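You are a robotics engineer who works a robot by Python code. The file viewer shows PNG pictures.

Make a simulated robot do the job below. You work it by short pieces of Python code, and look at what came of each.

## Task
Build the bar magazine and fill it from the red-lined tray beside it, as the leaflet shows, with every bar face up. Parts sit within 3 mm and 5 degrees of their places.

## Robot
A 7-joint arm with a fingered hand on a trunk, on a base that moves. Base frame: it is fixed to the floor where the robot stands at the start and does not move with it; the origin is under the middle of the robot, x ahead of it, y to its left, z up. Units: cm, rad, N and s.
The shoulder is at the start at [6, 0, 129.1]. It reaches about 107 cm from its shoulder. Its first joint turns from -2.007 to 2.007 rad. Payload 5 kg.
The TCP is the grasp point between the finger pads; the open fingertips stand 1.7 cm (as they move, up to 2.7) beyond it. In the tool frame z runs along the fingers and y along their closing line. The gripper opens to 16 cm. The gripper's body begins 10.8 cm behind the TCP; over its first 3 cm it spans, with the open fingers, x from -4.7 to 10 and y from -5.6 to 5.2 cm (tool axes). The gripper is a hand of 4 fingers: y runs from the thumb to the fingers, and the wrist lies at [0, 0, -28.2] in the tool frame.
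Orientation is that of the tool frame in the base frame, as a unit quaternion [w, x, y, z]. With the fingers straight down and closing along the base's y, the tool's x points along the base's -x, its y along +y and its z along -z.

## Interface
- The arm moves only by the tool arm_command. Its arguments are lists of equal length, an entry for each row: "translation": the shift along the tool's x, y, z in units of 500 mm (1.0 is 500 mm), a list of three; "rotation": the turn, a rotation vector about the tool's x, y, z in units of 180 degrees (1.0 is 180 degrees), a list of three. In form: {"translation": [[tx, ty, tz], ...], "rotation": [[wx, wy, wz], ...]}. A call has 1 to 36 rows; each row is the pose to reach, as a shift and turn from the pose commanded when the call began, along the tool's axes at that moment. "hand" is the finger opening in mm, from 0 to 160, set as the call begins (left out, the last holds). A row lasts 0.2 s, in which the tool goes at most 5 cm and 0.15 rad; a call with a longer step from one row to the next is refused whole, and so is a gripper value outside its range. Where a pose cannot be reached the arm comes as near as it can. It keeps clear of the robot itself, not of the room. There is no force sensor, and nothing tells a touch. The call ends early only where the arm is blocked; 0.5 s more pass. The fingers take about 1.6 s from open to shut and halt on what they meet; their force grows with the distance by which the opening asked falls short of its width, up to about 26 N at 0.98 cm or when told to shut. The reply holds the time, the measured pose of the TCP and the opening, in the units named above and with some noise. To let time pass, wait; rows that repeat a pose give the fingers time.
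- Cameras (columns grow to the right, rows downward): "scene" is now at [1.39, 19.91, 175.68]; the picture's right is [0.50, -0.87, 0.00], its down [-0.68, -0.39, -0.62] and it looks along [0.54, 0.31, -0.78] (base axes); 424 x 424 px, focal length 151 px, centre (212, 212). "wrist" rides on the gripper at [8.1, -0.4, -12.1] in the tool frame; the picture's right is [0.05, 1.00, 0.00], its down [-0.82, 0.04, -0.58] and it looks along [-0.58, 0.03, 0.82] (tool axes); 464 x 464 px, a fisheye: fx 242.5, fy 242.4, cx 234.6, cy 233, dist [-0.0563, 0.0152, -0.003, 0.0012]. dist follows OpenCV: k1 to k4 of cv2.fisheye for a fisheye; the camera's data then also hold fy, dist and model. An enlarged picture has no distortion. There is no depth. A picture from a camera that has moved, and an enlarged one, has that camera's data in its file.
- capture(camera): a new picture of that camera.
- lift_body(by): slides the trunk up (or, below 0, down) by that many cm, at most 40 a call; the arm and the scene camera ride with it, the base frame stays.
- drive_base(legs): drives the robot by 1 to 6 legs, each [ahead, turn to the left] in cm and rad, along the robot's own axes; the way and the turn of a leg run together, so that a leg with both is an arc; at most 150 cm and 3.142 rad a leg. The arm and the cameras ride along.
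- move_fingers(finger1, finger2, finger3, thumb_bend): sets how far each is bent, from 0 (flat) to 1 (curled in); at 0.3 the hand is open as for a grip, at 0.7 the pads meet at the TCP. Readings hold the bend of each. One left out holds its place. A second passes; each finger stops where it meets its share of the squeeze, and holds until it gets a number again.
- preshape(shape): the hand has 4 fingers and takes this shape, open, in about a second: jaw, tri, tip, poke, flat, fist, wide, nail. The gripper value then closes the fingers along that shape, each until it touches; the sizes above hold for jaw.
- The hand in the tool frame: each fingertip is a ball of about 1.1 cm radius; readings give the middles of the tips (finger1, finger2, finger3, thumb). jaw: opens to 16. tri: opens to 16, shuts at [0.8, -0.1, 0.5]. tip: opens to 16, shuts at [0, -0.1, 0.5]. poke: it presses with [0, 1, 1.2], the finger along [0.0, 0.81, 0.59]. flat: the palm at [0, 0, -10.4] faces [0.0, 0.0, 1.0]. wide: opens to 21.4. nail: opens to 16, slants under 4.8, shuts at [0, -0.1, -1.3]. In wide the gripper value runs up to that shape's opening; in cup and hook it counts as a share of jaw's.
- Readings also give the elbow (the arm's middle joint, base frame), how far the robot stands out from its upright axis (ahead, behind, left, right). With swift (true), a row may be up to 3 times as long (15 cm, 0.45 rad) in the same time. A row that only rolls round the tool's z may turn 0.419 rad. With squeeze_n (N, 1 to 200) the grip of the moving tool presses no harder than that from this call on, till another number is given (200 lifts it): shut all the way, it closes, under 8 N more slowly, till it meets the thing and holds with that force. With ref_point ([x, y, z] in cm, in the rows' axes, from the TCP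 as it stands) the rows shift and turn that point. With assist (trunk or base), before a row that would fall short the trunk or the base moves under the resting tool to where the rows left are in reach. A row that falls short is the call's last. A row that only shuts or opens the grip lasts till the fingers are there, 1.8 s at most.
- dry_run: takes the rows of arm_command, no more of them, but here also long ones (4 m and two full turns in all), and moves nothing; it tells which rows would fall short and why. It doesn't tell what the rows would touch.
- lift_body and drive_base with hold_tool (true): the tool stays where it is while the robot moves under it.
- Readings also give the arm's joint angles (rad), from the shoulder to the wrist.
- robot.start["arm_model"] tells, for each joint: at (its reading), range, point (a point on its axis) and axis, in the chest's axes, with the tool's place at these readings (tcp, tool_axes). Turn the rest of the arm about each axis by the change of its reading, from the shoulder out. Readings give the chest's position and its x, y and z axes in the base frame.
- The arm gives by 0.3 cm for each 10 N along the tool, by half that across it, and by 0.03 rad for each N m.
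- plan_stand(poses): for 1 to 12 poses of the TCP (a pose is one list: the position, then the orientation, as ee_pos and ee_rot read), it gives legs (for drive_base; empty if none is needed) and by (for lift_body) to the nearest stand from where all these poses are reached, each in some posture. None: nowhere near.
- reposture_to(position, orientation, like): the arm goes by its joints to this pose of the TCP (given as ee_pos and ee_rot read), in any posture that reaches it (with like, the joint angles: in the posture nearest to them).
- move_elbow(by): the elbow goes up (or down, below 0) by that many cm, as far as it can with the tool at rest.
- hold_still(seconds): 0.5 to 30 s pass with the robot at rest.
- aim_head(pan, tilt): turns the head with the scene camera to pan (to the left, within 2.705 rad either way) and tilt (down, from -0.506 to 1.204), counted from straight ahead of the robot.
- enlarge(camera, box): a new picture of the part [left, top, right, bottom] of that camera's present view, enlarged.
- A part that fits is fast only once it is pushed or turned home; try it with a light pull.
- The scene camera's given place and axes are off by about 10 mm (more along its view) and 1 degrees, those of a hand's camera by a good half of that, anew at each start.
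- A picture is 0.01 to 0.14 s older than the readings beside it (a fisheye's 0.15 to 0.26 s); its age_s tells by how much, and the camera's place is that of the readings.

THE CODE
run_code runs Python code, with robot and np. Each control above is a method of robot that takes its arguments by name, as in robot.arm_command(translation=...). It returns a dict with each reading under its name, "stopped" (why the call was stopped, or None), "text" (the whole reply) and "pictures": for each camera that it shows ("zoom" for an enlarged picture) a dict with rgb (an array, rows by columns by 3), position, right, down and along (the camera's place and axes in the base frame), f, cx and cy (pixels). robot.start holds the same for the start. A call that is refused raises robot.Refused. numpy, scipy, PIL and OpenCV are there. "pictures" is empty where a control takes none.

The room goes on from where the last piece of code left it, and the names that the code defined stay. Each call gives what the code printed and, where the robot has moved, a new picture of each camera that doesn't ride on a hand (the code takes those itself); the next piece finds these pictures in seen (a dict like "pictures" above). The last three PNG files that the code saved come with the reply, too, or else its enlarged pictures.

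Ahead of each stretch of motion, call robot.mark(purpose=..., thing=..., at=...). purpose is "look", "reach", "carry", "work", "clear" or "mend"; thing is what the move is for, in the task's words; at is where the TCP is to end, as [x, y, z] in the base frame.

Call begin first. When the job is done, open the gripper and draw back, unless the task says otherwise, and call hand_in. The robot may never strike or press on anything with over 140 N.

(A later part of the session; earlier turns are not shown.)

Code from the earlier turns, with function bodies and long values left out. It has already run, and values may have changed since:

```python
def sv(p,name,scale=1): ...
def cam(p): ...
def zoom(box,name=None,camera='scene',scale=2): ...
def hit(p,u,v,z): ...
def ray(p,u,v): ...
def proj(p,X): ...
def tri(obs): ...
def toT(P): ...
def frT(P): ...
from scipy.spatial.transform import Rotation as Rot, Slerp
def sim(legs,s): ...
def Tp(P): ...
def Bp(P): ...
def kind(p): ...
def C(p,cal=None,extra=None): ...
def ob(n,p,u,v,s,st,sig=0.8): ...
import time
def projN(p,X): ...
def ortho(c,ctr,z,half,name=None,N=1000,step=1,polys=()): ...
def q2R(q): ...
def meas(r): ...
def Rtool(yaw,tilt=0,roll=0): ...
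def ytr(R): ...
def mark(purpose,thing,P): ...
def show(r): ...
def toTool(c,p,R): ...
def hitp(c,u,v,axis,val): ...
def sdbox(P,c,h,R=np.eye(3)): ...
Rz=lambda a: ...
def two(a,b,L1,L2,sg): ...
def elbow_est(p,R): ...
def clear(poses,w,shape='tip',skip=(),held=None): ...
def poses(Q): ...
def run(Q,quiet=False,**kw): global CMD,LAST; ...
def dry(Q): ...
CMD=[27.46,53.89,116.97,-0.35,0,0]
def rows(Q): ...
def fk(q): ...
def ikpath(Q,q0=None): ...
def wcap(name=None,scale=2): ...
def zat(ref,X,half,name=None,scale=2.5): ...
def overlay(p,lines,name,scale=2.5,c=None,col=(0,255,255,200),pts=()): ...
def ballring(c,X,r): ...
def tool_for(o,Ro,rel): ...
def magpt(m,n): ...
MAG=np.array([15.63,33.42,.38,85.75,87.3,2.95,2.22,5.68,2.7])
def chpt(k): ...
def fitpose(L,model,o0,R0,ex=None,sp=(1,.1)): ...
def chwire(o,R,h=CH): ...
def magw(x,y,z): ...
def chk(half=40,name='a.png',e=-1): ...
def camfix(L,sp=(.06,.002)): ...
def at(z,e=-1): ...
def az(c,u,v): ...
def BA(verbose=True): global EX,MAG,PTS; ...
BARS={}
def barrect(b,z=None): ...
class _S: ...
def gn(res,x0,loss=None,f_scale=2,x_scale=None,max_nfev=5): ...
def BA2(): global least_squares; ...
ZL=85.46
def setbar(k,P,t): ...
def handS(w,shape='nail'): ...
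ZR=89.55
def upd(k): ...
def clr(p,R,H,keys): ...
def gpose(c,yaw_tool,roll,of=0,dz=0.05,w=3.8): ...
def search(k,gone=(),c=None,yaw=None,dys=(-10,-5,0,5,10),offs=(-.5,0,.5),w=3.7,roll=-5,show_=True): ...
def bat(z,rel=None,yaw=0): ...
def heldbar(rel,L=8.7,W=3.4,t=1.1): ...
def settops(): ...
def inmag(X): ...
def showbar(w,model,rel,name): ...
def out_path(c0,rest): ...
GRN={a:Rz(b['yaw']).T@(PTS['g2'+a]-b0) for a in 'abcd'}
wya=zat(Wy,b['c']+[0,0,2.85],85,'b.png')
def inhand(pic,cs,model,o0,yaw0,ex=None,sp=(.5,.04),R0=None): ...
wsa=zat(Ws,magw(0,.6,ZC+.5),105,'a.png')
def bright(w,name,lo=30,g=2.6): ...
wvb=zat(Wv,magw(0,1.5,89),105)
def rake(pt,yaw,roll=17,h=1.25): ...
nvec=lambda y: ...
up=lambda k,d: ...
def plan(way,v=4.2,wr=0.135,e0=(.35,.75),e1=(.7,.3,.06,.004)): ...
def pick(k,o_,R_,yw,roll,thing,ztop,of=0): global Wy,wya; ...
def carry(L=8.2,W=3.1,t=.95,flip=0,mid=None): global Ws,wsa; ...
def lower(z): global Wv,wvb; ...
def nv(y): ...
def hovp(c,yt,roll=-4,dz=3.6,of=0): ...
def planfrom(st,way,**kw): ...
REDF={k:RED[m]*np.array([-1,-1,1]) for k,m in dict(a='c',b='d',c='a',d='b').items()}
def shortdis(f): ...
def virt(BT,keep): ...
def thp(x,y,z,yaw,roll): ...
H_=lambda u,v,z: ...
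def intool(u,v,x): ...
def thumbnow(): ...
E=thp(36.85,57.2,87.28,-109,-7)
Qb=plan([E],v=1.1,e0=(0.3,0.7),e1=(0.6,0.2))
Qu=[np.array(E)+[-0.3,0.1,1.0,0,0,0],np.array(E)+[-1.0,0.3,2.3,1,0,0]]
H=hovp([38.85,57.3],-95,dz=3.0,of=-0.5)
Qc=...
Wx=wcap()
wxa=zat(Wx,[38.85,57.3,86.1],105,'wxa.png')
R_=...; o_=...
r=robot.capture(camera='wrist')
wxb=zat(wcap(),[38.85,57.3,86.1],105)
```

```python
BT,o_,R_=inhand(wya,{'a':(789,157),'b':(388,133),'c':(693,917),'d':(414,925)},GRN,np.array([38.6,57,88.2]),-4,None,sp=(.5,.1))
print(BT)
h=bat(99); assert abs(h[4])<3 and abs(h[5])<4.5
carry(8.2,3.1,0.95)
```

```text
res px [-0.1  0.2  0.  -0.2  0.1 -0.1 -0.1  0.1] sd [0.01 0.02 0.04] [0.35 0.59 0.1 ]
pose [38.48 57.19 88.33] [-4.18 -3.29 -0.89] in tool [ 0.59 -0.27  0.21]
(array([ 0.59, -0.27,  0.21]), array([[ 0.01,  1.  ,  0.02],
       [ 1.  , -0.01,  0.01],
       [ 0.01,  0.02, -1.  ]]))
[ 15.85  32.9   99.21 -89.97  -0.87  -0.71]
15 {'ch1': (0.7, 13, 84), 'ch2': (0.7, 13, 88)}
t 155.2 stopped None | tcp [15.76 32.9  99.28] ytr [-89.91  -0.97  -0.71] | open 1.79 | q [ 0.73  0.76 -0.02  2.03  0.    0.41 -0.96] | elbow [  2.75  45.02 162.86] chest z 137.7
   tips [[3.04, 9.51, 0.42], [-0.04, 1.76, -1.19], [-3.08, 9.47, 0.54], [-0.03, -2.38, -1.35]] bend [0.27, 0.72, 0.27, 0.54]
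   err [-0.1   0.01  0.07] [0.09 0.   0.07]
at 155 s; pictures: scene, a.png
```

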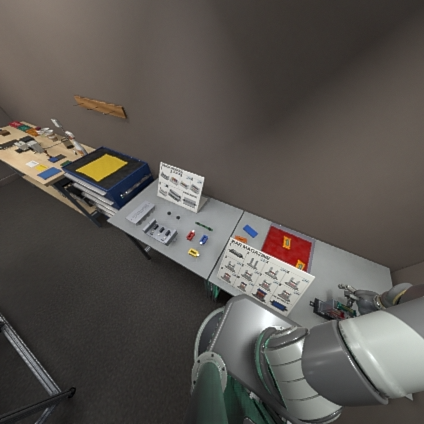

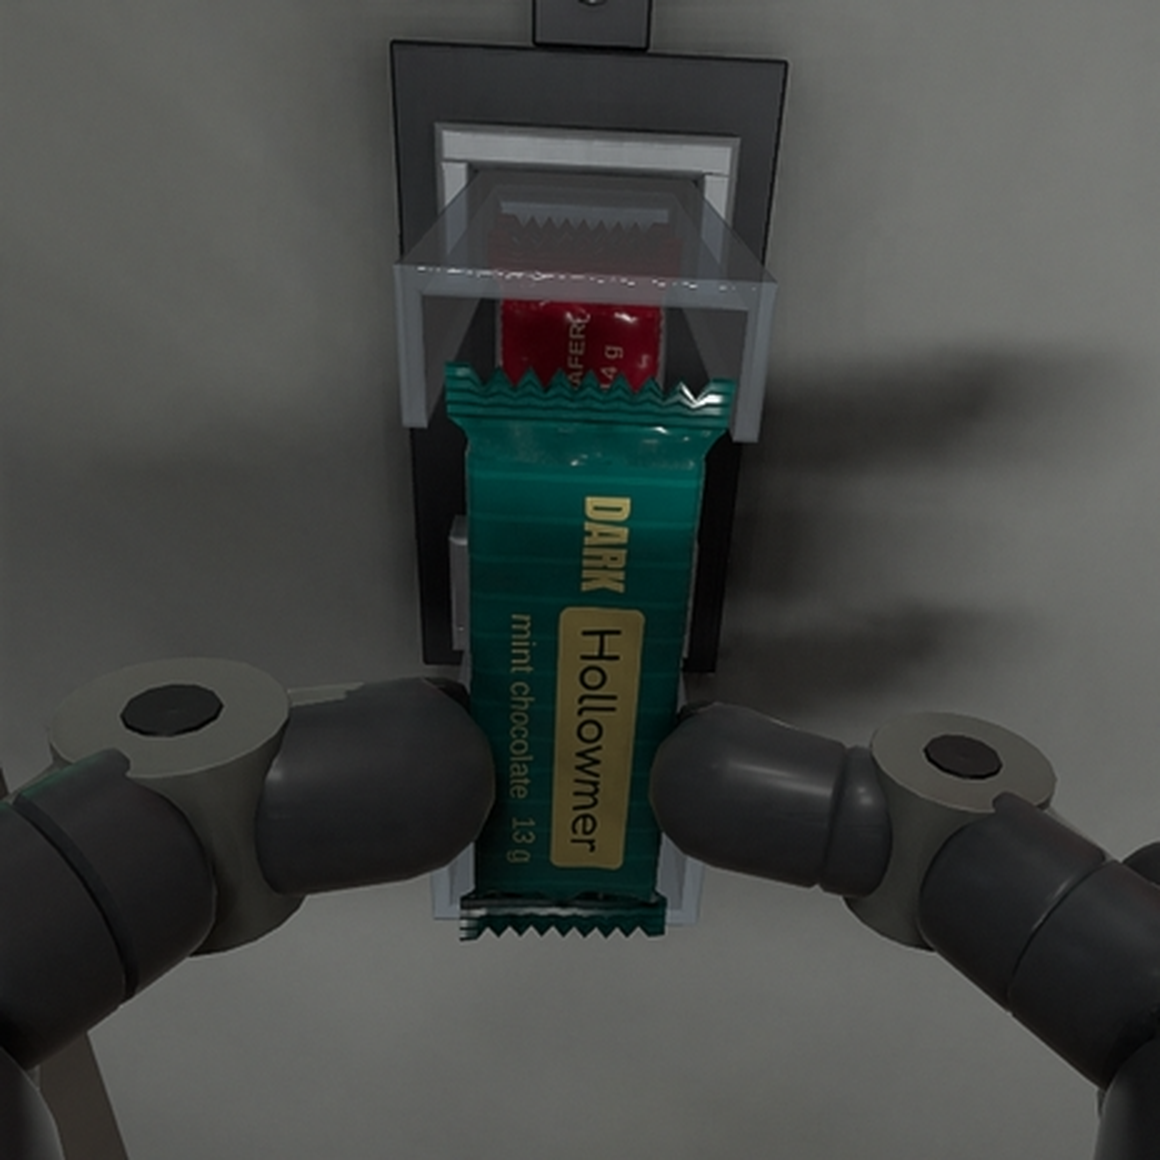

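```python
ex=camfix([(wsa,2.5,'oc_F_L',435,123),(wsa,2.5,'oc_B_L',739,138),(wsa,2.5,'LwF',394,264),(wsa,2.5,'LwB',778,282),(wsa,2.5,'LfF',403,427),(wsa,2.5,'LfB',757,442),(wsa,2.5,'RwF',433,918),(wsa,2.5,'RwB',698,923)])
BT,o_,R_=inhand(wsa,{'a':(739,379),'b':(446,361),'c':(664,935),'d':(460,940)},GRN,magw(0,0,99.0),MAG[2],ex,sp=(.5,.05))
print(inmag(o_)); print(np.round(CMD,2),np.round(bat(99.0),2))
assert np.abs(inmag(o_)[:2]).max()<0.25
lower(92.1)
```

```text
camfix [ 0.12 -0.    0.01] [ 0.   -0.04 -0.18] res [-0.5 -0.2 -0.   0.2  0.3  0.2  0.5  0.3  0.3 -0.3  0.6 -0.3 -0.6 -0.3 -1.1  0.4]
res px [-0.1  0.4  0.  -0.4  0.1 -0.2  0.   0.2] sd [0.01 0.03 0.05] [0.48 0.79 0.13]
pose [15.61 33.57 99.07] [-0.37 -0.04  0.  ] in tool [ 0.67 -0.25  0.15]
[ 0.02  0.07 99.07]
[ 15.85  32.9   99.21 -89.97  -0.87  -0.71] [ 15.84  32.83  99.14 -89.26  -0.87  -0.67]
t 156.9 stopped None | tcp [15.84 32.71 92.36] ytr [-89.33  -0.96  -0.71] | open 1.78 | q [ 0.75  0.93 -0.01  1.96  0.03  0.29 -0.94] | elbow [  5.93  41.88 157.62] chest z 137.7
   tips [[3.04, 9.51, 0.42], [-0.04, 1.76, -1.19], [-3.08, 9.47, 0.54], [-0.03, -2.38, -1.35]] bend [0.27, 0.72, 0.27, 0.54]
   err [-0.   -0.12  0.12] [ 0.09 -0.04 -0.08]
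at 157 s; pictures: scene, a.png
```

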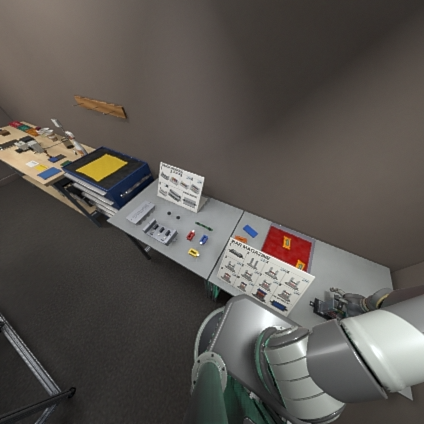

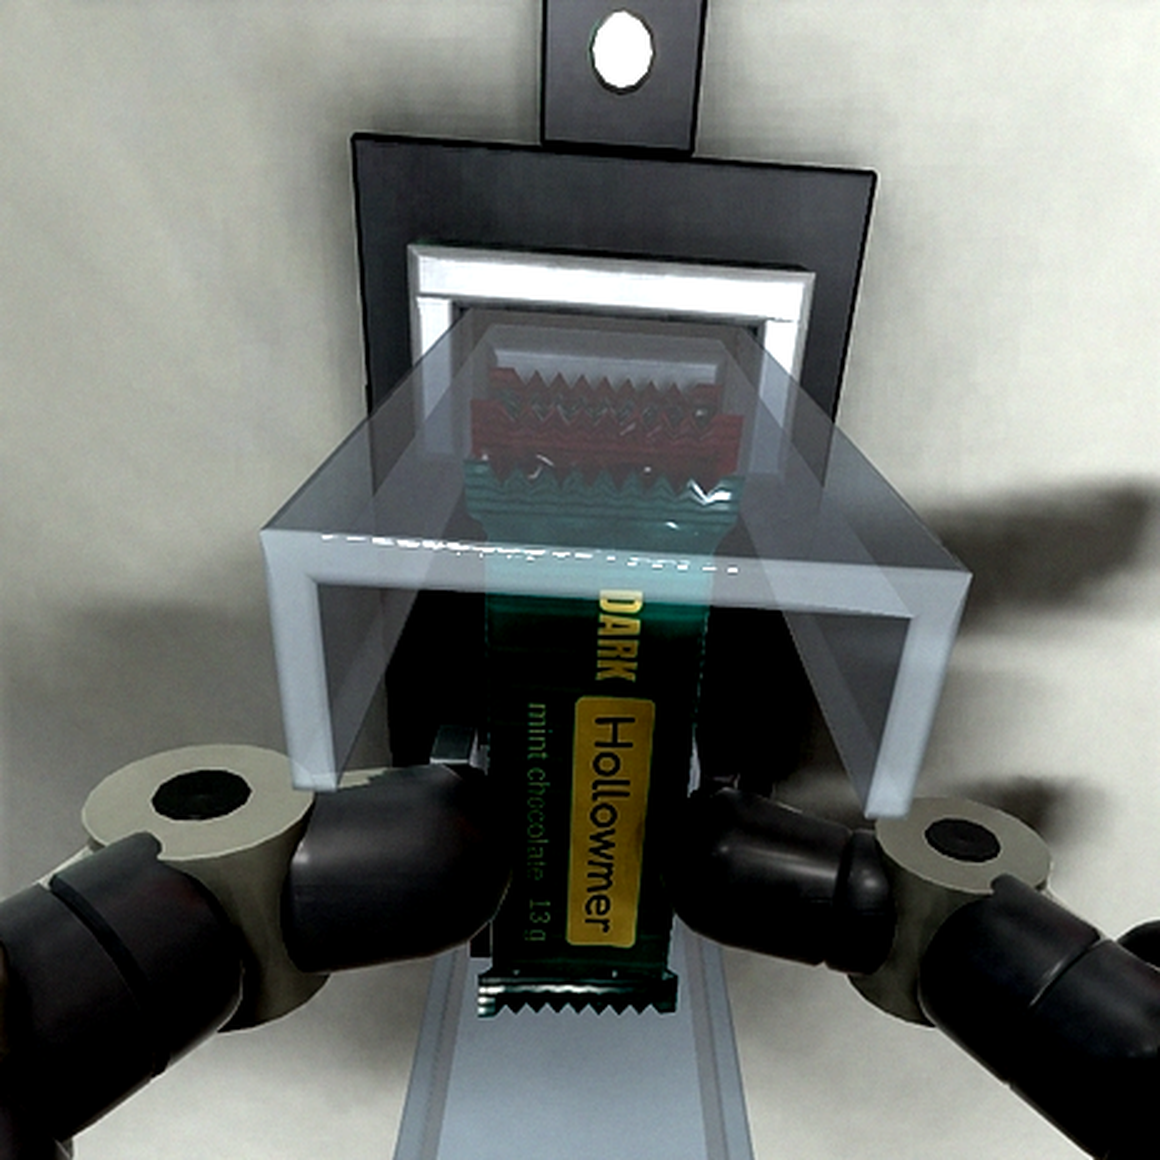

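```python
ex=camfix([(wvb,2.5,'oc_F_L',408,245),(wvb,2.5,'oc_B_L',816,272),(wvb,2.5,'LwF',260,530),(wvb,2.5,'LwB',972,574),(wvb,2.5,'LfF',294,790),(wvb,2.5,'LfB',909,818)])
BT,o_,R_=inhand(wvb,{'a':(742,477),'b':(464,459),'c':(676,1012),'d':(478,1017)},GRN,magw(0,0,92.2),MAG[2],ex,sp=(.3,.02))
print(inmag(o_)); print(np.round(CMD,2),np.round(bat(92.1),2))
```

```text
camfix [-0.05  0.    0.1 ] [-0.05  0.11  0.02] res [-0.2 -0.1 -0.4  0.3 -0.1  0.5  0.6 -0.8 -0.  -0.1 -0.3  0.4]
res px [ 0.2  0.  -0.2 -0.  -0.3 -0.   0.3  0.1] sd [0.01 0.03 0.05] [0.47 0.69 0.14]
pose [15.56 33.41 92.03] [ 0.69 -0.23 -0.56] in tool [ 0.59 -0.28  0.21]
[-0.03 -0.08 92.03]
[ 15.84  32.83  92.24 -89.26  -0.87  -0.67] [ 15.86  32.9   92.3  -89.6   -1.43  -0.44]
at 157 s; pictures: none, as the robot has not moved
```

```python
b_=np.array([15.85,32.92,91.66,-89.4,-1.1,-0.6])
run([b_+[0,0,.27,0,0,0],b_+[0,0,.03,0,0,0],b_])
mark('clear','green bar',[CMD[0],CMD[1],101])
run([CMD],hand=39,squeeze_n=20)
wvc=zat(wcap(),magw(0,1.5,92.3),105); bright(wvc,'a.png')
```

```text
t 157.8 stopped None | tcp [15.94 32.83 91.78] ytr [-89.33  -0.96  -0.71] | open 1.78 | q [ 0.75  0.94 -0.01  1.96  0.03  0.28 -0.94] | elbow [  6.27  41.63 157.07] chest z 137.7
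   tips [[3.04, 9.51, 0.42], [-0.04, 1.76, -1.19], [-3.08, 9.47, 0.54], [-0.03, -2.38, -1.35]] bend [0.27, 0.72, 0.27, 0.54]
   err [ 0.09 -0.09  0.12] [-0.14 -0.11  0.06]
t 159.4 stopped None | tcp [15.94 32.83 91.8 ] ytr [-89.33  -0.96  -0.71] | open 3.89 | q [ 0.75  0.94 -0.01  1.96  0.03  0.28 -0.94] | elbow [  6.27  41.63 157.07] chest z 137.7
   tips [[3.02, 12.54, -1.48], [0.01, 3.03, -1.13], [-2.96, 12.43, -1.43], [-0.05, -3.37, -1.37]] bend [0.01, 0.65, 0.02, 0.5]
   err [ 0.09 -0.09  0.14] [-0.14 -0.11  0.06]
at 159 s; pictures: scene, a.png
```

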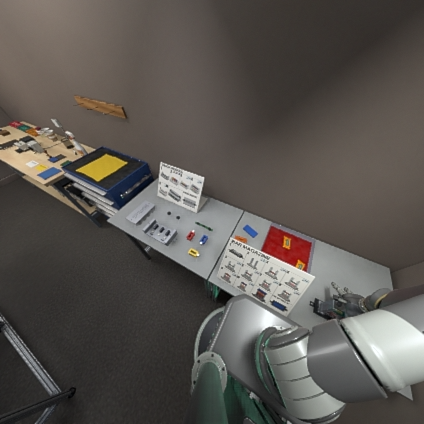

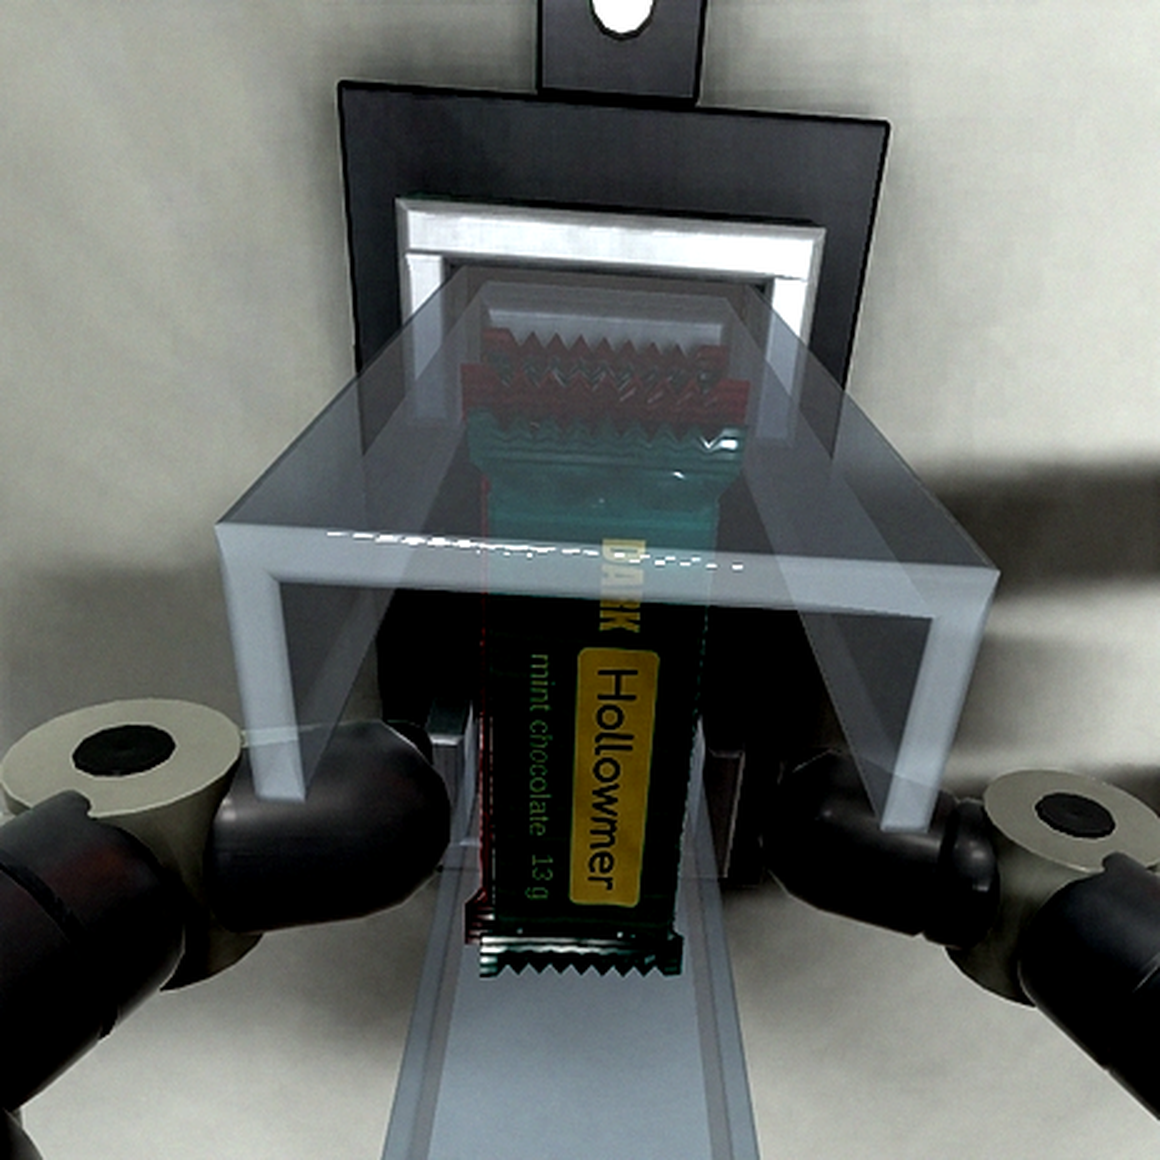

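```python
ex=camfix([(wvc,2.5,'oc_F_L',395,199),(wvc,2.5,'oc_B_L',826,227),(wvc,2.5,'LwF',215,525),(wvc,2.5,'LwB',1000,571),(wvc,2.5,'LfF',256,798),(wvc,2.5,'LfB',929,831)])
_,o_,R_=inhand(wvc,{'a':(748,425),'b':(468,410),'c':(682,974),'d':(480,977)},GRN,magw(0,0,91.5),MAG[2],ex,sp=(.3,.03))
print(inmag(o_)); assert np.abs(inmag(o_)[:2]).max()<0.22
Ht=thp(28.45,71.2,91.5,-97,-1); print(Ht)
c0=list(CMD)
Qa=out_path(c0,[[21.5,34.5,104,-90.5,0,-1],[33,45,103,-93,0,-1],[37.7,59,100,-95.5,0,-1],list(np.array(Ht)+[0.3,-1.5,3.8,0.3,0,0]),Ht])
cl=clear(poses(Qa[2:]),16,shape='tip'); print(len(Qa),cl); assert min(v[0] for v in cl.values())>1
dry(Qa)
mark('reach','red bar',Ht[:3])
run(Qa,hand=160)
Wx=wcap(); wxa=zat(Wx,[28.8,71,88],80,'wxa.png'); print(thumbnow())
```

```text
camfix [-0.02 -0.05 -0.07] [-0.1   0.07  0.06] res [ 0.3 -0.2 -0.5  0.6 -0.3 -0.1  0.2 -0.8  0.9  1.  -0.7  0. ]
res px [ 0.   0.6 -0.2 -0.8 -0.3 -0.3  0.6  0.4] sd [0.01 0.03 0.06] [0.52 0.81 0.15]
pose [15.65 33.44 91.34] [ 0.71 -0.54 -1.45] in tool [ 0.52 -0.2   0.33]
[ 0.06 -0.05 91.34]
[np.float64(37.72004643737232), np.float64(70.04163122212853), np.float64(92.03312364739647), -97, 0, -1]
21 {'trayF': (1.5, 18, 59), 'trayL': (4.2, 18, 59), 'ch2': (3.7, 4, 59), 'r1': (3.6, 18, 59)}
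every row is in reach
fingertips at the last pose, as now bent (base frame): [[101.8, 68.8, 93.8], [92.9, 64.4, 93.3], [102.6, 62.9, 93.7], [86.6, 63.5, 93.4]]
t 164.0 stopped None | tcp [37.62 69.94 92.17] ytr [-96.84  -0.24  -1.16] | open 15.92 | q [-0.19  1.04 -0.12  1.66  0.12  0.51 -0.11] | elbow [ 16.44  70.71 154.09] chest z 137.65
   tips [[3.02, 12.54, -1.48], [-0.06, 9.05, 0.61], [-2.96, 12.43, -1.43], [0.02, -9.28, 0.4]] bend [0.02, 0.3, 0.02, 0.3]
   err [-0.1  -0.1   0.14] [ 0.22 -0.18  0.16]
[28.35 71.07 91.61]
at 164 s; pictures: scene, wxa.png
```

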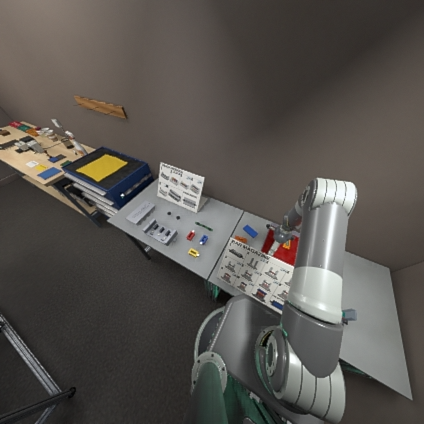

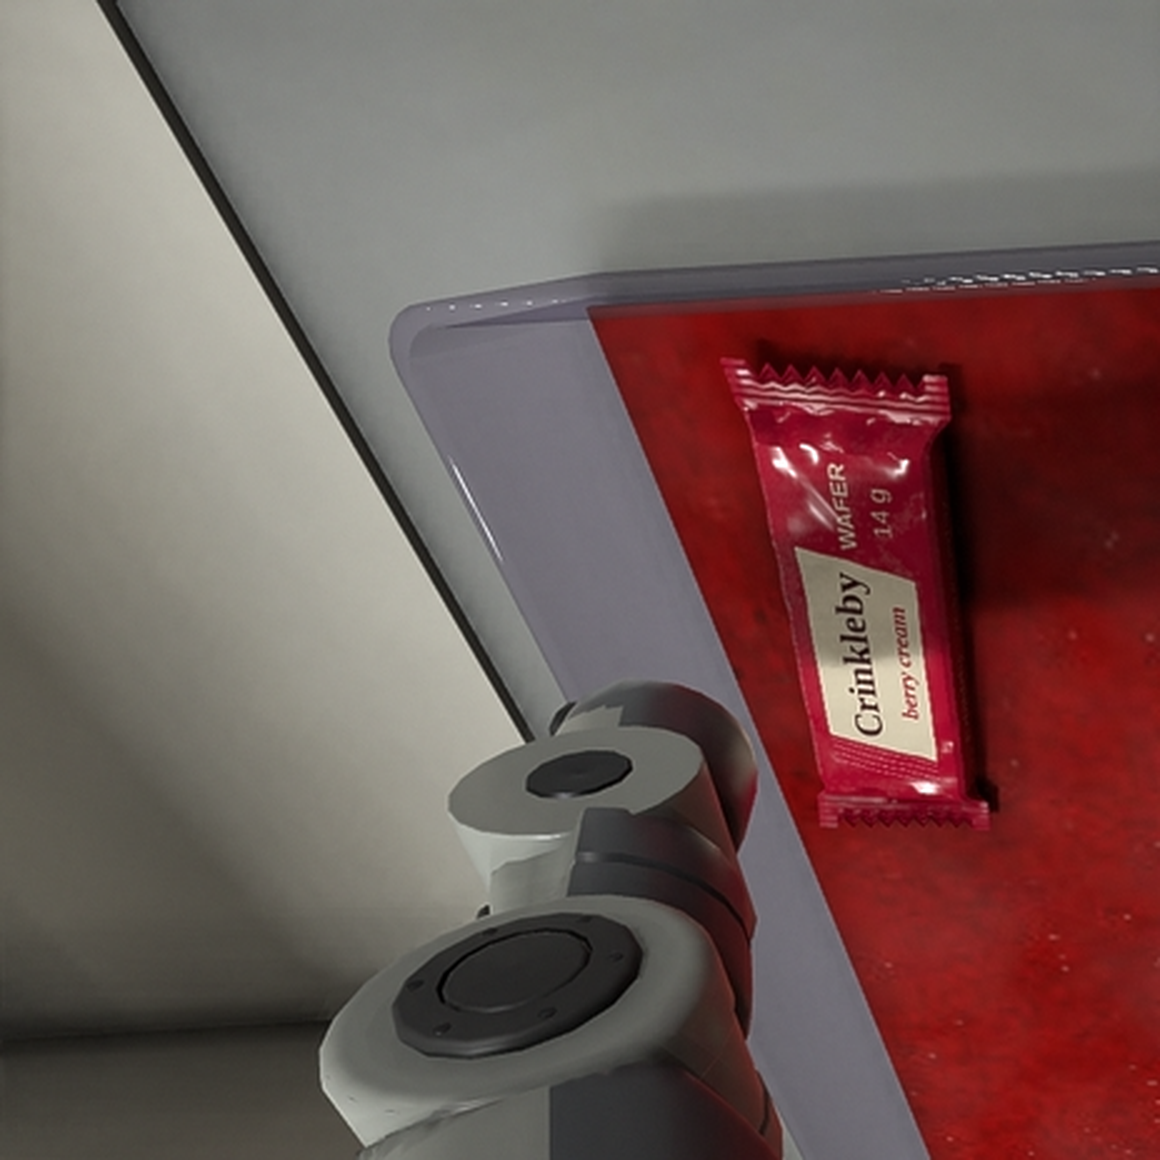

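```python
_,o_,R_=inhand(wxa,{'a':(722,358),'b':(947,375),'c':(989,830),'d':(821,828)},REDF,np.array([29.9,71.05,ZL]),-8.7,None,sp=(.5,.1))
c=C(wxa)
for u,v in[(587,308),(700,590),(810,860)]: print('foot',H_(u,v,ZL))
for u,v in[(758,460),(790,620),(818,770)]: print('front edge',H_(u,v,ZL+1.0))
print('left wall',H_(800,300,ZL),H_(1150,288,ZL),'rim',H_(800,300,ZR),H_(410,350,ZR-.2),H_(392,358,ZR-.2))
```

```text
res px [ 0.2 -0.5 -0.4  0.6  0.7 -0.1 -0.4  0.1] sd [0.05 0.03 0.1 ] [0.82 1.23 0.31]
pose [29.83 71.04 85.36] [-8.51  2.95 -3.78] in tool [ 0.03 -8.07  6.54]
foot [26.69 76.44 85.46]
foot [26.59 71.81 85.46]
foot [26.51 65.68 85.46]
front edge [29.05 74.19 86.46]
front edge [28.59 71.48 86.46]
front edge [28.03 68.42 86.46]
left wall [30.11 76.33 85.46] [35.71 76.13 85.46] rim [31.87 76.64 89.55] [26.6  76.4  89.35] [26.32 76.32 89.35]
at 164 s; pictures: none, as the robot has not moved
```

```python
Qa=plan([thp(28.22,71.32,88.3,-97,-1),thp(28.2,71.32,87.68,-97,-1)],v=1.8,e0=(0.4,),e1=(0.5,0.15))
E=thp(34.45,70.75,87.6,-97,-6.5)
Qb=planfrom(Qa[-1],[thp(31.2,71.05,87.62,-97,-4.6),E],v=1.15,e0=(0.3,0.7),e1=(0.6,0.2))
Qu=[np.array(E)+[-0.3,0.0,1.0,0,0,0],np.array(E)+[-1.0,0.1,2.3,0,0,0]]
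H=hovp([36.35,70.6],-96.5,dz=3.0)
Qc=planfrom(Qu[-1],[list(np.array(H)+[3.2,-0.3,3.3,0,0,-1]),list(np.array(H)+[0.3,0,1.8,0,0,0]),H],v=1.4,e0=(0.8,),e1=(0.6,0.2,0.03,0.003))
cl=clear(poses(list(Qa)+list(Qb)+Qu),16,shape='tip',skip=('r1',)); print(cl); assert min(v[0] for v in cl.values())>0.3
BARS['r1']['c'][:2]=[36.35,70.6]; upd('r1')
print(len(Qc),clear(poses(Qc[:4]),16,shape='tip'),clear(poses(Qc[2:7]),8,shape='tip'),clear(poses(Qc[5:]),3.9,shape='nail'))
run(Qa,quiet=True)
mark('work','red bar, slid clear of the tray wall',E[:3])
run(list(Qb)+Qu)
mark('reach','red bar',H[:3])
run(Qc,hand=39)
Wx=wcap(); wxa=zat(Wx,[36.35,70.6,86.1],105,'wxa.png')
```

```text
{'table': (1.5, 12, 59), 'trayF': (0.5, 3, 59), 'trayB': (1.2, 11, 14), 'trayL': (3.2, 3, 14), 'o2': (2.0, 4, 44)}
10 {'table': (4.2, 0, 59), 'trayF': (1.3, 3, 59), 'trayB': (4.2, 0, 14), 'trayL': (3.5, 3, 59), 'r1': (3.0, 0, 59)} {'table': (2.1, 4, 59), 'trayF': (2.4, 4, 53), 'trayL': (3.1, 4, 14), 'r1': (2.5, 4, 59), 'o2': (3.6, 4, 44)} {'table': (3.7, 3, 59), 'trayF': (2.5, 4, 52), 'trayL': (2.9, 4, 14), 'r1': (2.3, 3, 59), 'o2': (3.2, 4, 44)}
   err [-0.05 -0.04  0.15] [0.18 0.07 0.16]
t 167.5 stopped None | tcp [42.58 69.83 91.4 ] ytr [-96.82  -0.06  -6.59] | open 15.87 | q [-0.2   1.09 -0.13  1.57  0.13  0.44 -0.08] | elbow [ 17.18  71.2  152.12] chest z 137.65
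   tips [[3.02, 12.54, -1.48], [-0.06, 9.05, 0.61], [-2.96, 12.43, -1.43], [0.0, -9.22, 0.47]] bend [0.02, 0.3, 0.02, 0.3]
   err [-0.05  0.13  0.07] [ 0.05 -0.1   0.18]
t 170.0 stopped None | tcp [36.4  70.61 88.73] ytr [-96.44   0.25  -4.13] | open 4.38 | q [-0.21  1.09 -0.1   1.71  0.17  0.33 -0.05] | elbow [ 16.78  71.51 152.29] chest z 137.65
   tips [[3.02, 12.54, -1.48], [0.03, 2.87, -1.22], [-2.97, 12.36, -1.55], [0.02, -3.72, -1.08]] bend [0.01, 0.65, 0.03, 0.47]
   err [-0.06  0.03  0.02] [-0.26 -0.1   0.06]
at 170 s; pictures: scene, wxa.png
```

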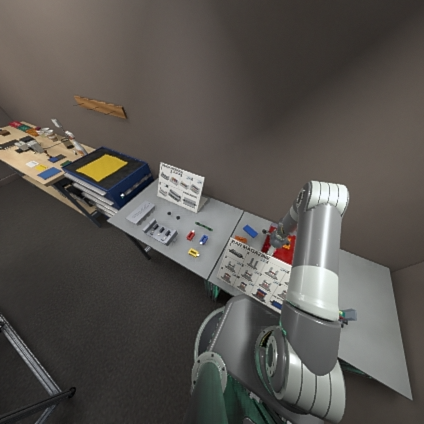

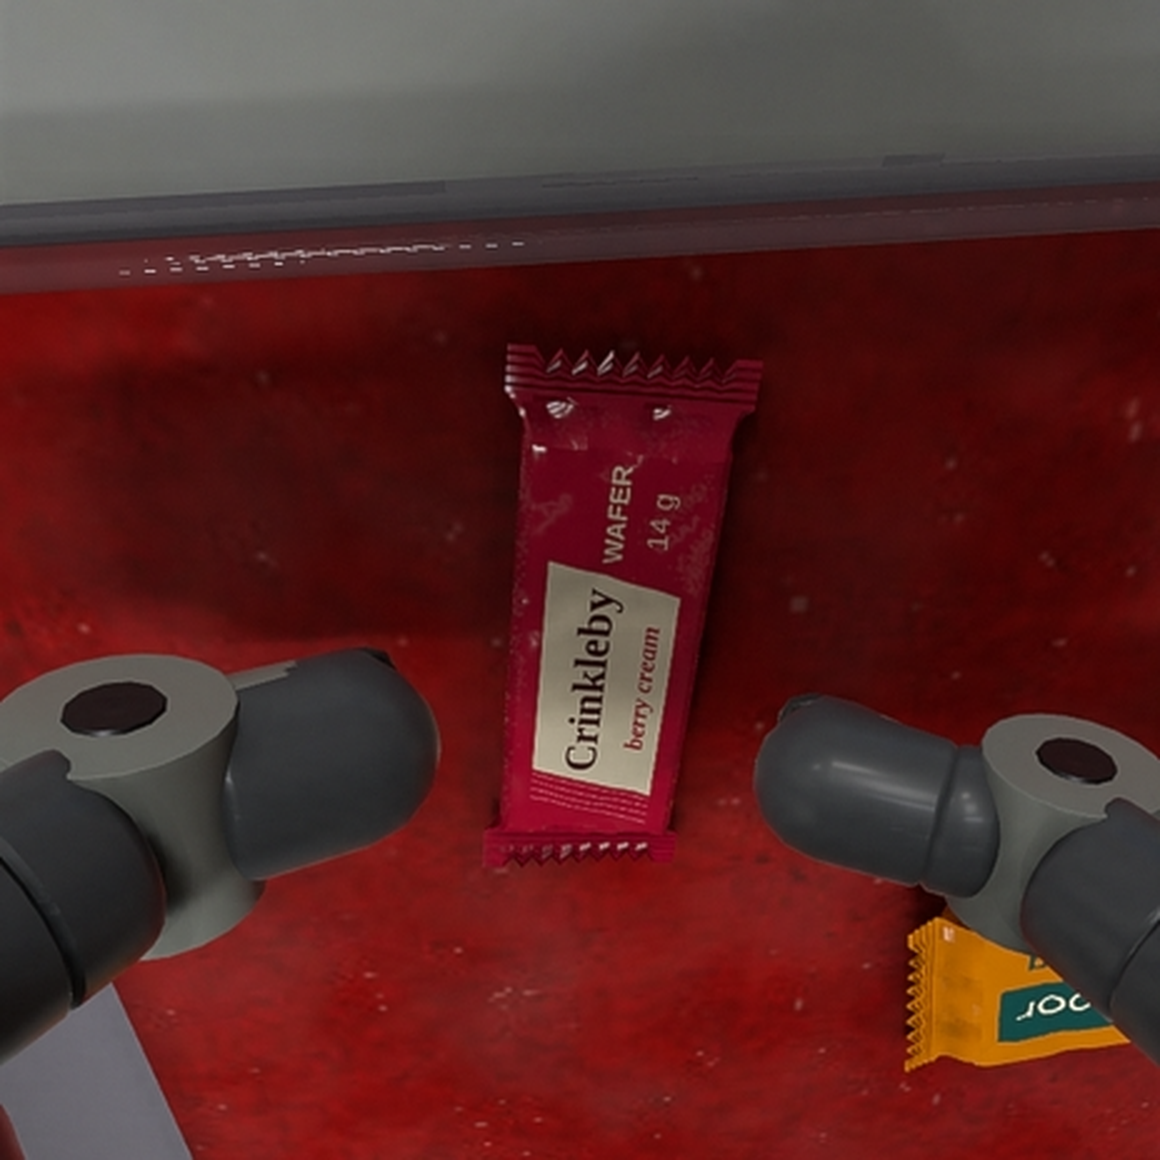

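```python
_,o_,R_=inhand(wxa,{'a':(507,344),'b':(762,361),'c':(672,862),'d':(483,865)},REDF,np.array([36.35,70.6,ZL]),-8.5,None,sp=(.5,.1))
th_=Rot.from_matrix(R_).as_euler('ZYX',degrees=True)[0]
assert abs(th_+9)<4 and np.linalg.norm(o_[:2]-[36.35,70.6])<0.7
pick('r1',o_+[0.05,0.08,0],R_,-90+th_+1.5,-4,'red bar',92.4)
```

```text
res px [-0.2 -0.7 -0.   0.9  0.1 -0.5  0.1  0.4] sd [0.02 0.04 0.08] [0.63 0.89 0.16]
pose [36.47 70.44 85.61] [-9.28  2.35 -1.02] in tool [-0.15 -0.19  3.09]
{'trayF': (1.1, 3, 49), 'trayL': (2.7, 3, 8), 'r1': (0.3, 3, 29), 'o2': (0.4, 3, 44)}
t 171.3 stopped None | tcp [36.52 70.52 85.85] ytr [-97.66   0.43  -3.87] | open 3.91 | q [-0.2   1.16 -0.1   1.66  0.18  0.32 -0.04] | elbow [ 17.87  71.76 149.54] chest z 137.65
   tips [[3.02, 12.54, -1.48], [0.03, 3.01, -1.23], [-2.99, 12.57, -1.47], [0.05, -3.35, -1.37]] bend [0.01, 0.65, 0.02, 0.5]
   err [-0.11  0.02  0.14] [-0.41  0.19  0.11]
t 172.8 stopped None | tcp [36.65 70.46 86.  ] ytr [-97.66   0.43  -3.87] | open 2.24 | q [-0.2   1.15 -0.1   1.66  0.18  0.32 -0.04] | elbow [ 17.73  71.71 149.89] chest z 137.66
   tips [[3.05, 11.34, -0.62], [0.02, 1.97, -1.35], [-3.04, 11.29, -0.61], [0.08, -2.6, -1.42]] bend [0.11, 0.71, 0.12, 0.53]
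   err [ 0.02 -0.04  0.29] [-0.41  0.19  0.11]
t 174.1 stopped None | tcp [36.69 70.5  88.58] ytr [-97.66   0.43  -3.87] | open 2.0 | q [-0.21  1.09 -0.11  1.7   0.17  0.34 -0.04] | elbow [ 17.13  71.5  151.87] chest z 137.65
   tips [[3.06, 9.63, 0.34], [0.0, 2.04, -1.05], [-3.01, 9.71, 0.39], [0.0, -2.46, -1.39]] bend [0.25, 0.71, 0.25, 0.54]
   err [ 0.06 -0.    0.02] [-0.41  0.19  0.11]
at 174 s; pictures: scene, a.png
```

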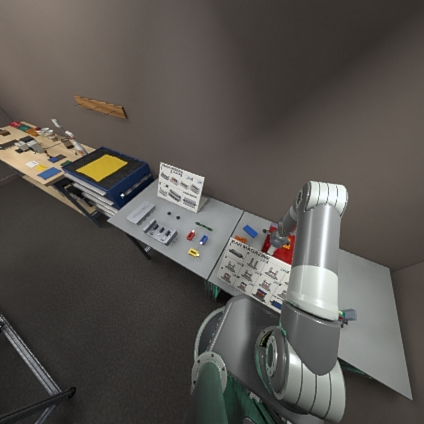

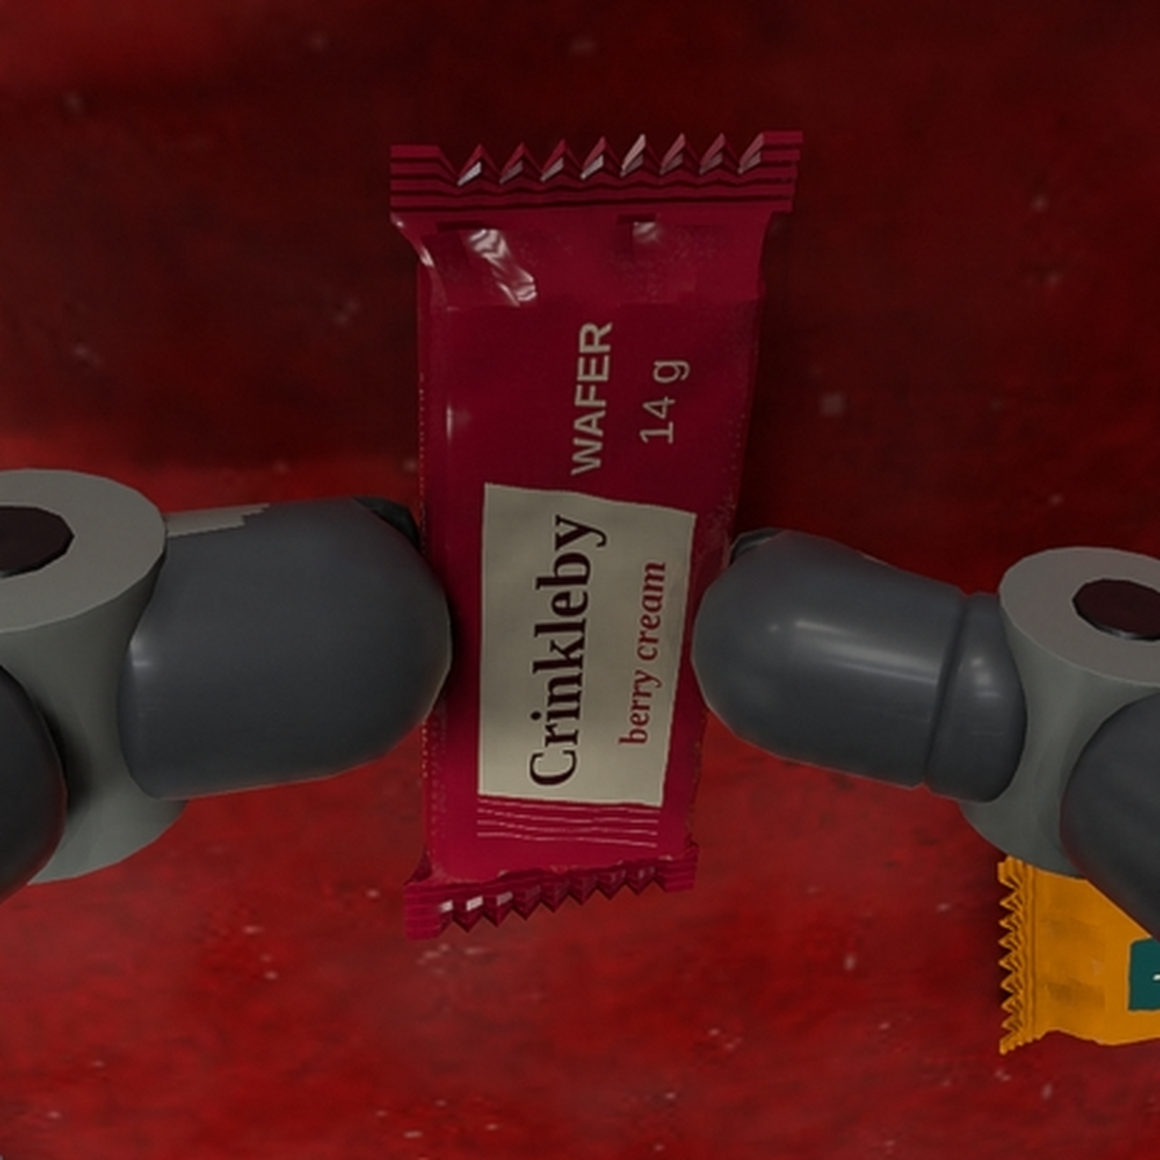

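```python
BTr,o_,R_=inhand(wya,{'a':(391,145),'b':(803,130),'c':(695,887),'d':(407,939)},REDF,np.array([36.6,70.5,88.3]),-8,None,sp=(1,.5))
BT=virt(BTr,3); BT=(BT[0]+[0,0,0.25],BT[1]); print(BT)
carry(8.72,3.38,1.3,mid=[32,55,99.5,-94,0,-3])
```

```text
res px [-0.3 -0.8  0.1  1.  -0.  -0.7  0.3  0.5] sd [0.01 0.02 0.04] [0.33 0.49 0.1 ]
pose [36.35 70.41 88.23] [-7.68 10.76 -0.2 ] in tool [-0.13 -0.29  0.31]
(array([-0.13, -0.17,  0.58]), array([[ 0.  ,  1.  ,  0.  ],
       [ 1.  , -0.  ,  0.05],
       [ 0.05,  0.  , -1.  ]]))
[ 15.73  33.62  99.59 -89.79  -0.2   -3.  ]
18 {'trayL': (3.1, 0, 88), 'ch1': (0.7, 16, 84), 'ch2': (0.7, 16, 88)}
t 177.9 stopped None | tcp [15.69 33.58 99.66] ytr [-90.07  -0.18  -2.89] | open 1.98 | q [ 0.78  0.73  0.03  2.08 -0.01  0.34 -0.92] | elbow [  1.75  44.43 163.71] chest z 137.57
   tips [[2.99, 9.51, 0.42], [0.0, 2.04, -1.05], [-3.07, 9.53, 0.47], [0.0, -2.46, -1.39]] bend [0.26, 0.71, 0.26, 0.54]
   err [-0.04 -0.04  0.07] [-0.02  0.11 -0.28]
at 178 s; pictures: scene, a.png
```

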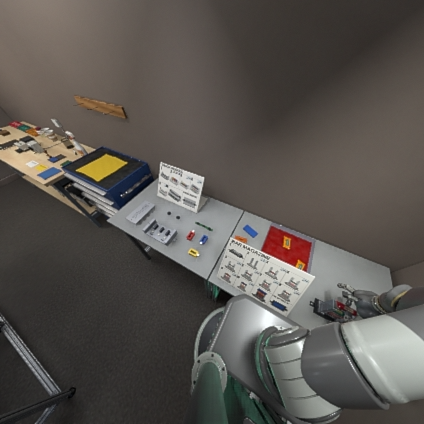

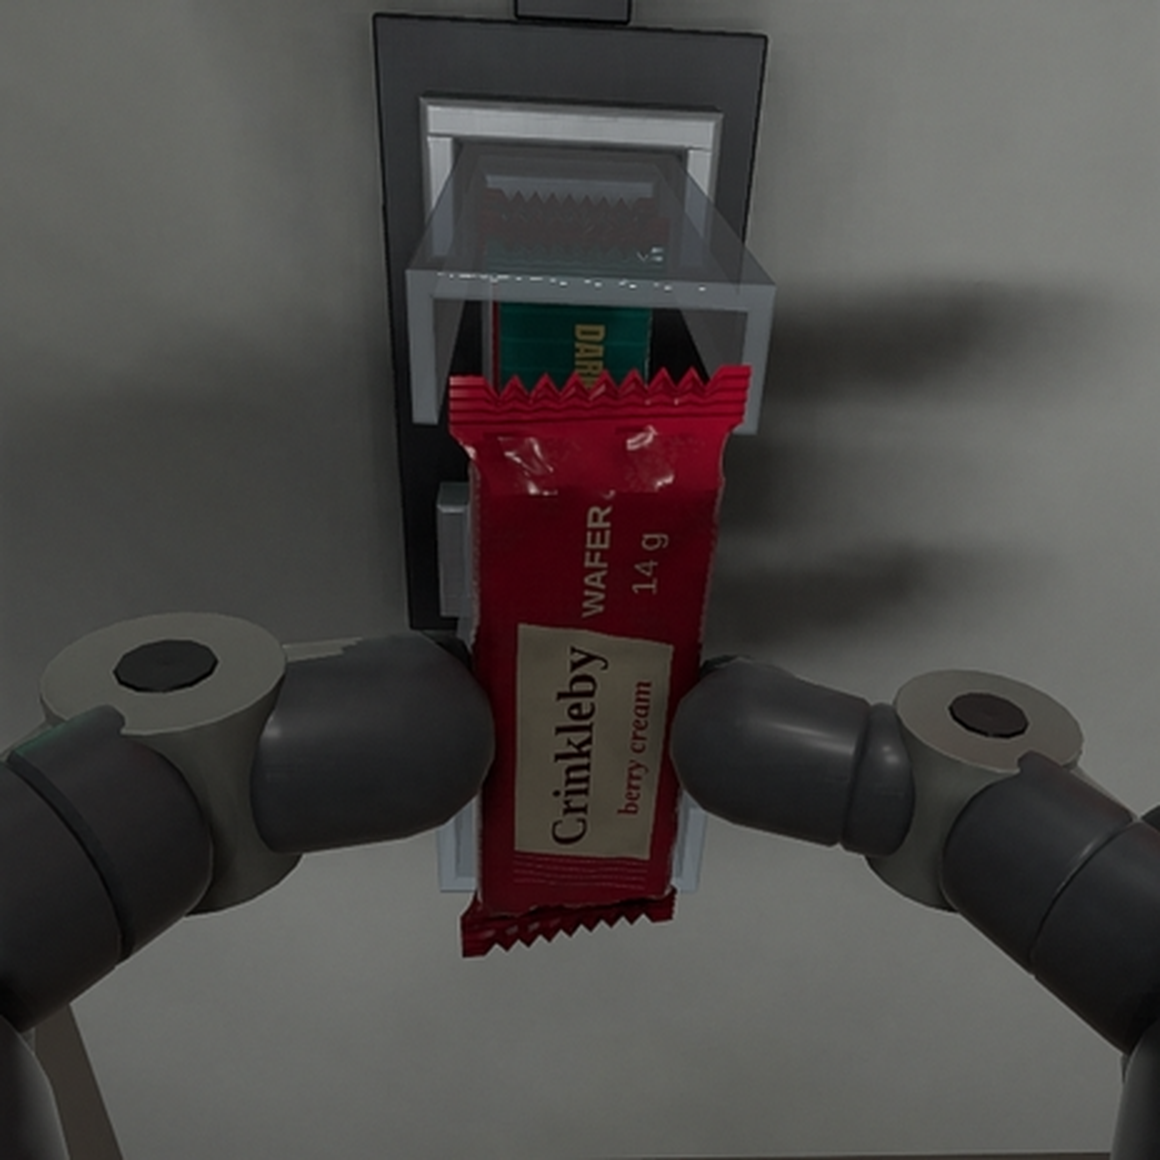

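```python
ex=camfix([(wsa,2.5,'oc_F_L',420,97),(wsa,2.5,'oc_B_L',722,112),(wsa,2.5,'LwF',406,269),(wsa,2.5,'LwB',776,286),(wsa,2.5,'LfF',414,423),(wsa,2.5,'LfB',757,434),(wsa,2.5,'RwF',440,891),(wsa,2.5,'RwB',699,891)])
BTr,o_,R_=inhand(wsa,{'a':(449,376),'b':(751,366),'c':(672,918),'d':(463,957)},REDF,magw(0,0,99.3),MAG[2],ex,sp=(.5,.3))
for k in REDF: print(k,inmag(o_+R_@REDF[k]))
m_=inmag(o_+R_@[0,0,.6]); print(m_)
BT=virt(BTr,3); BT=(BT[0]+[0,0,0.25],BT[1]); print(np.round(CMD,2),np.round(bat(99.0),2))
assert np.abs(m_[:2]).max()<0.2
```

```text
camfix [ 0.04 -0.07 -0.04] [-0.06 -0.01 -0.02] res [-0.2  0.2  0.   0.2  0.1  0.7  0.3 -0.3  0.2  0.1  0.1 -0.3 -0.1 -0.3 -0.8 -0.1]
res px [-0.  -0.3 -0.   0.4  0.3 -0.4 -0.1  0.2] sd [0.01 0.03 0.05] [0.39 0.61 0.13]
pose [15.48 33.5  99.39] [ 0.01 11.67  0.23] in tool [-0.12 -0.26  0.19]
a [ -1.55   4.41 100.61]
b [ 1.72  4.32 99.67]
c [ 1.6  -4.37 99.46]
d [ -1.67  -4.33 100.35]
[ 0.02  0.01 99.98]
[ 15.73  33.62  99.59 -89.79  -0.2   -3.  ] [ 15.7   33.61  99.46 -89.4    0.03  -3.  ]
at 178 s; pictures: none, as the robot has not moved
```

```python
b_=np.array([15.71,33.62,0,-89.5,-0.1,-3])
zs_=[98.95,98.05,96.3,94.5,93.5,93.08,93.0,93.0]
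run([b_+[0.02*(z<95),0.03*(z<95),z,0,0,0] for z in zs_])
wvb=zat(wcap(),magw(0,1.5,93),105); bright(wvb,'a.png')
```

```text
t 179.5 stopped None | tcp [15.68 33.57 92.99] ytr [-89.49  -0.23  -2.98] | open 1.96 | q [ 0.79  0.9   0.04  2.02  0.01  0.22 -0.9 ] | elbow [  4.28  41.65 158.54] chest z 137.57
   tips [[2.97, 9.33, 0.49], [0.0, 2.04, -1.05], [-3.07, 9.53, 0.47], [-0.04, -2.53, -1.3]] bend [0.27, 0.71, 0.26, 0.54]
   err [-0.05 -0.08 -0.01] [0.13 0.02 0.01]
at 180 s; pictures: scene, a.png
```

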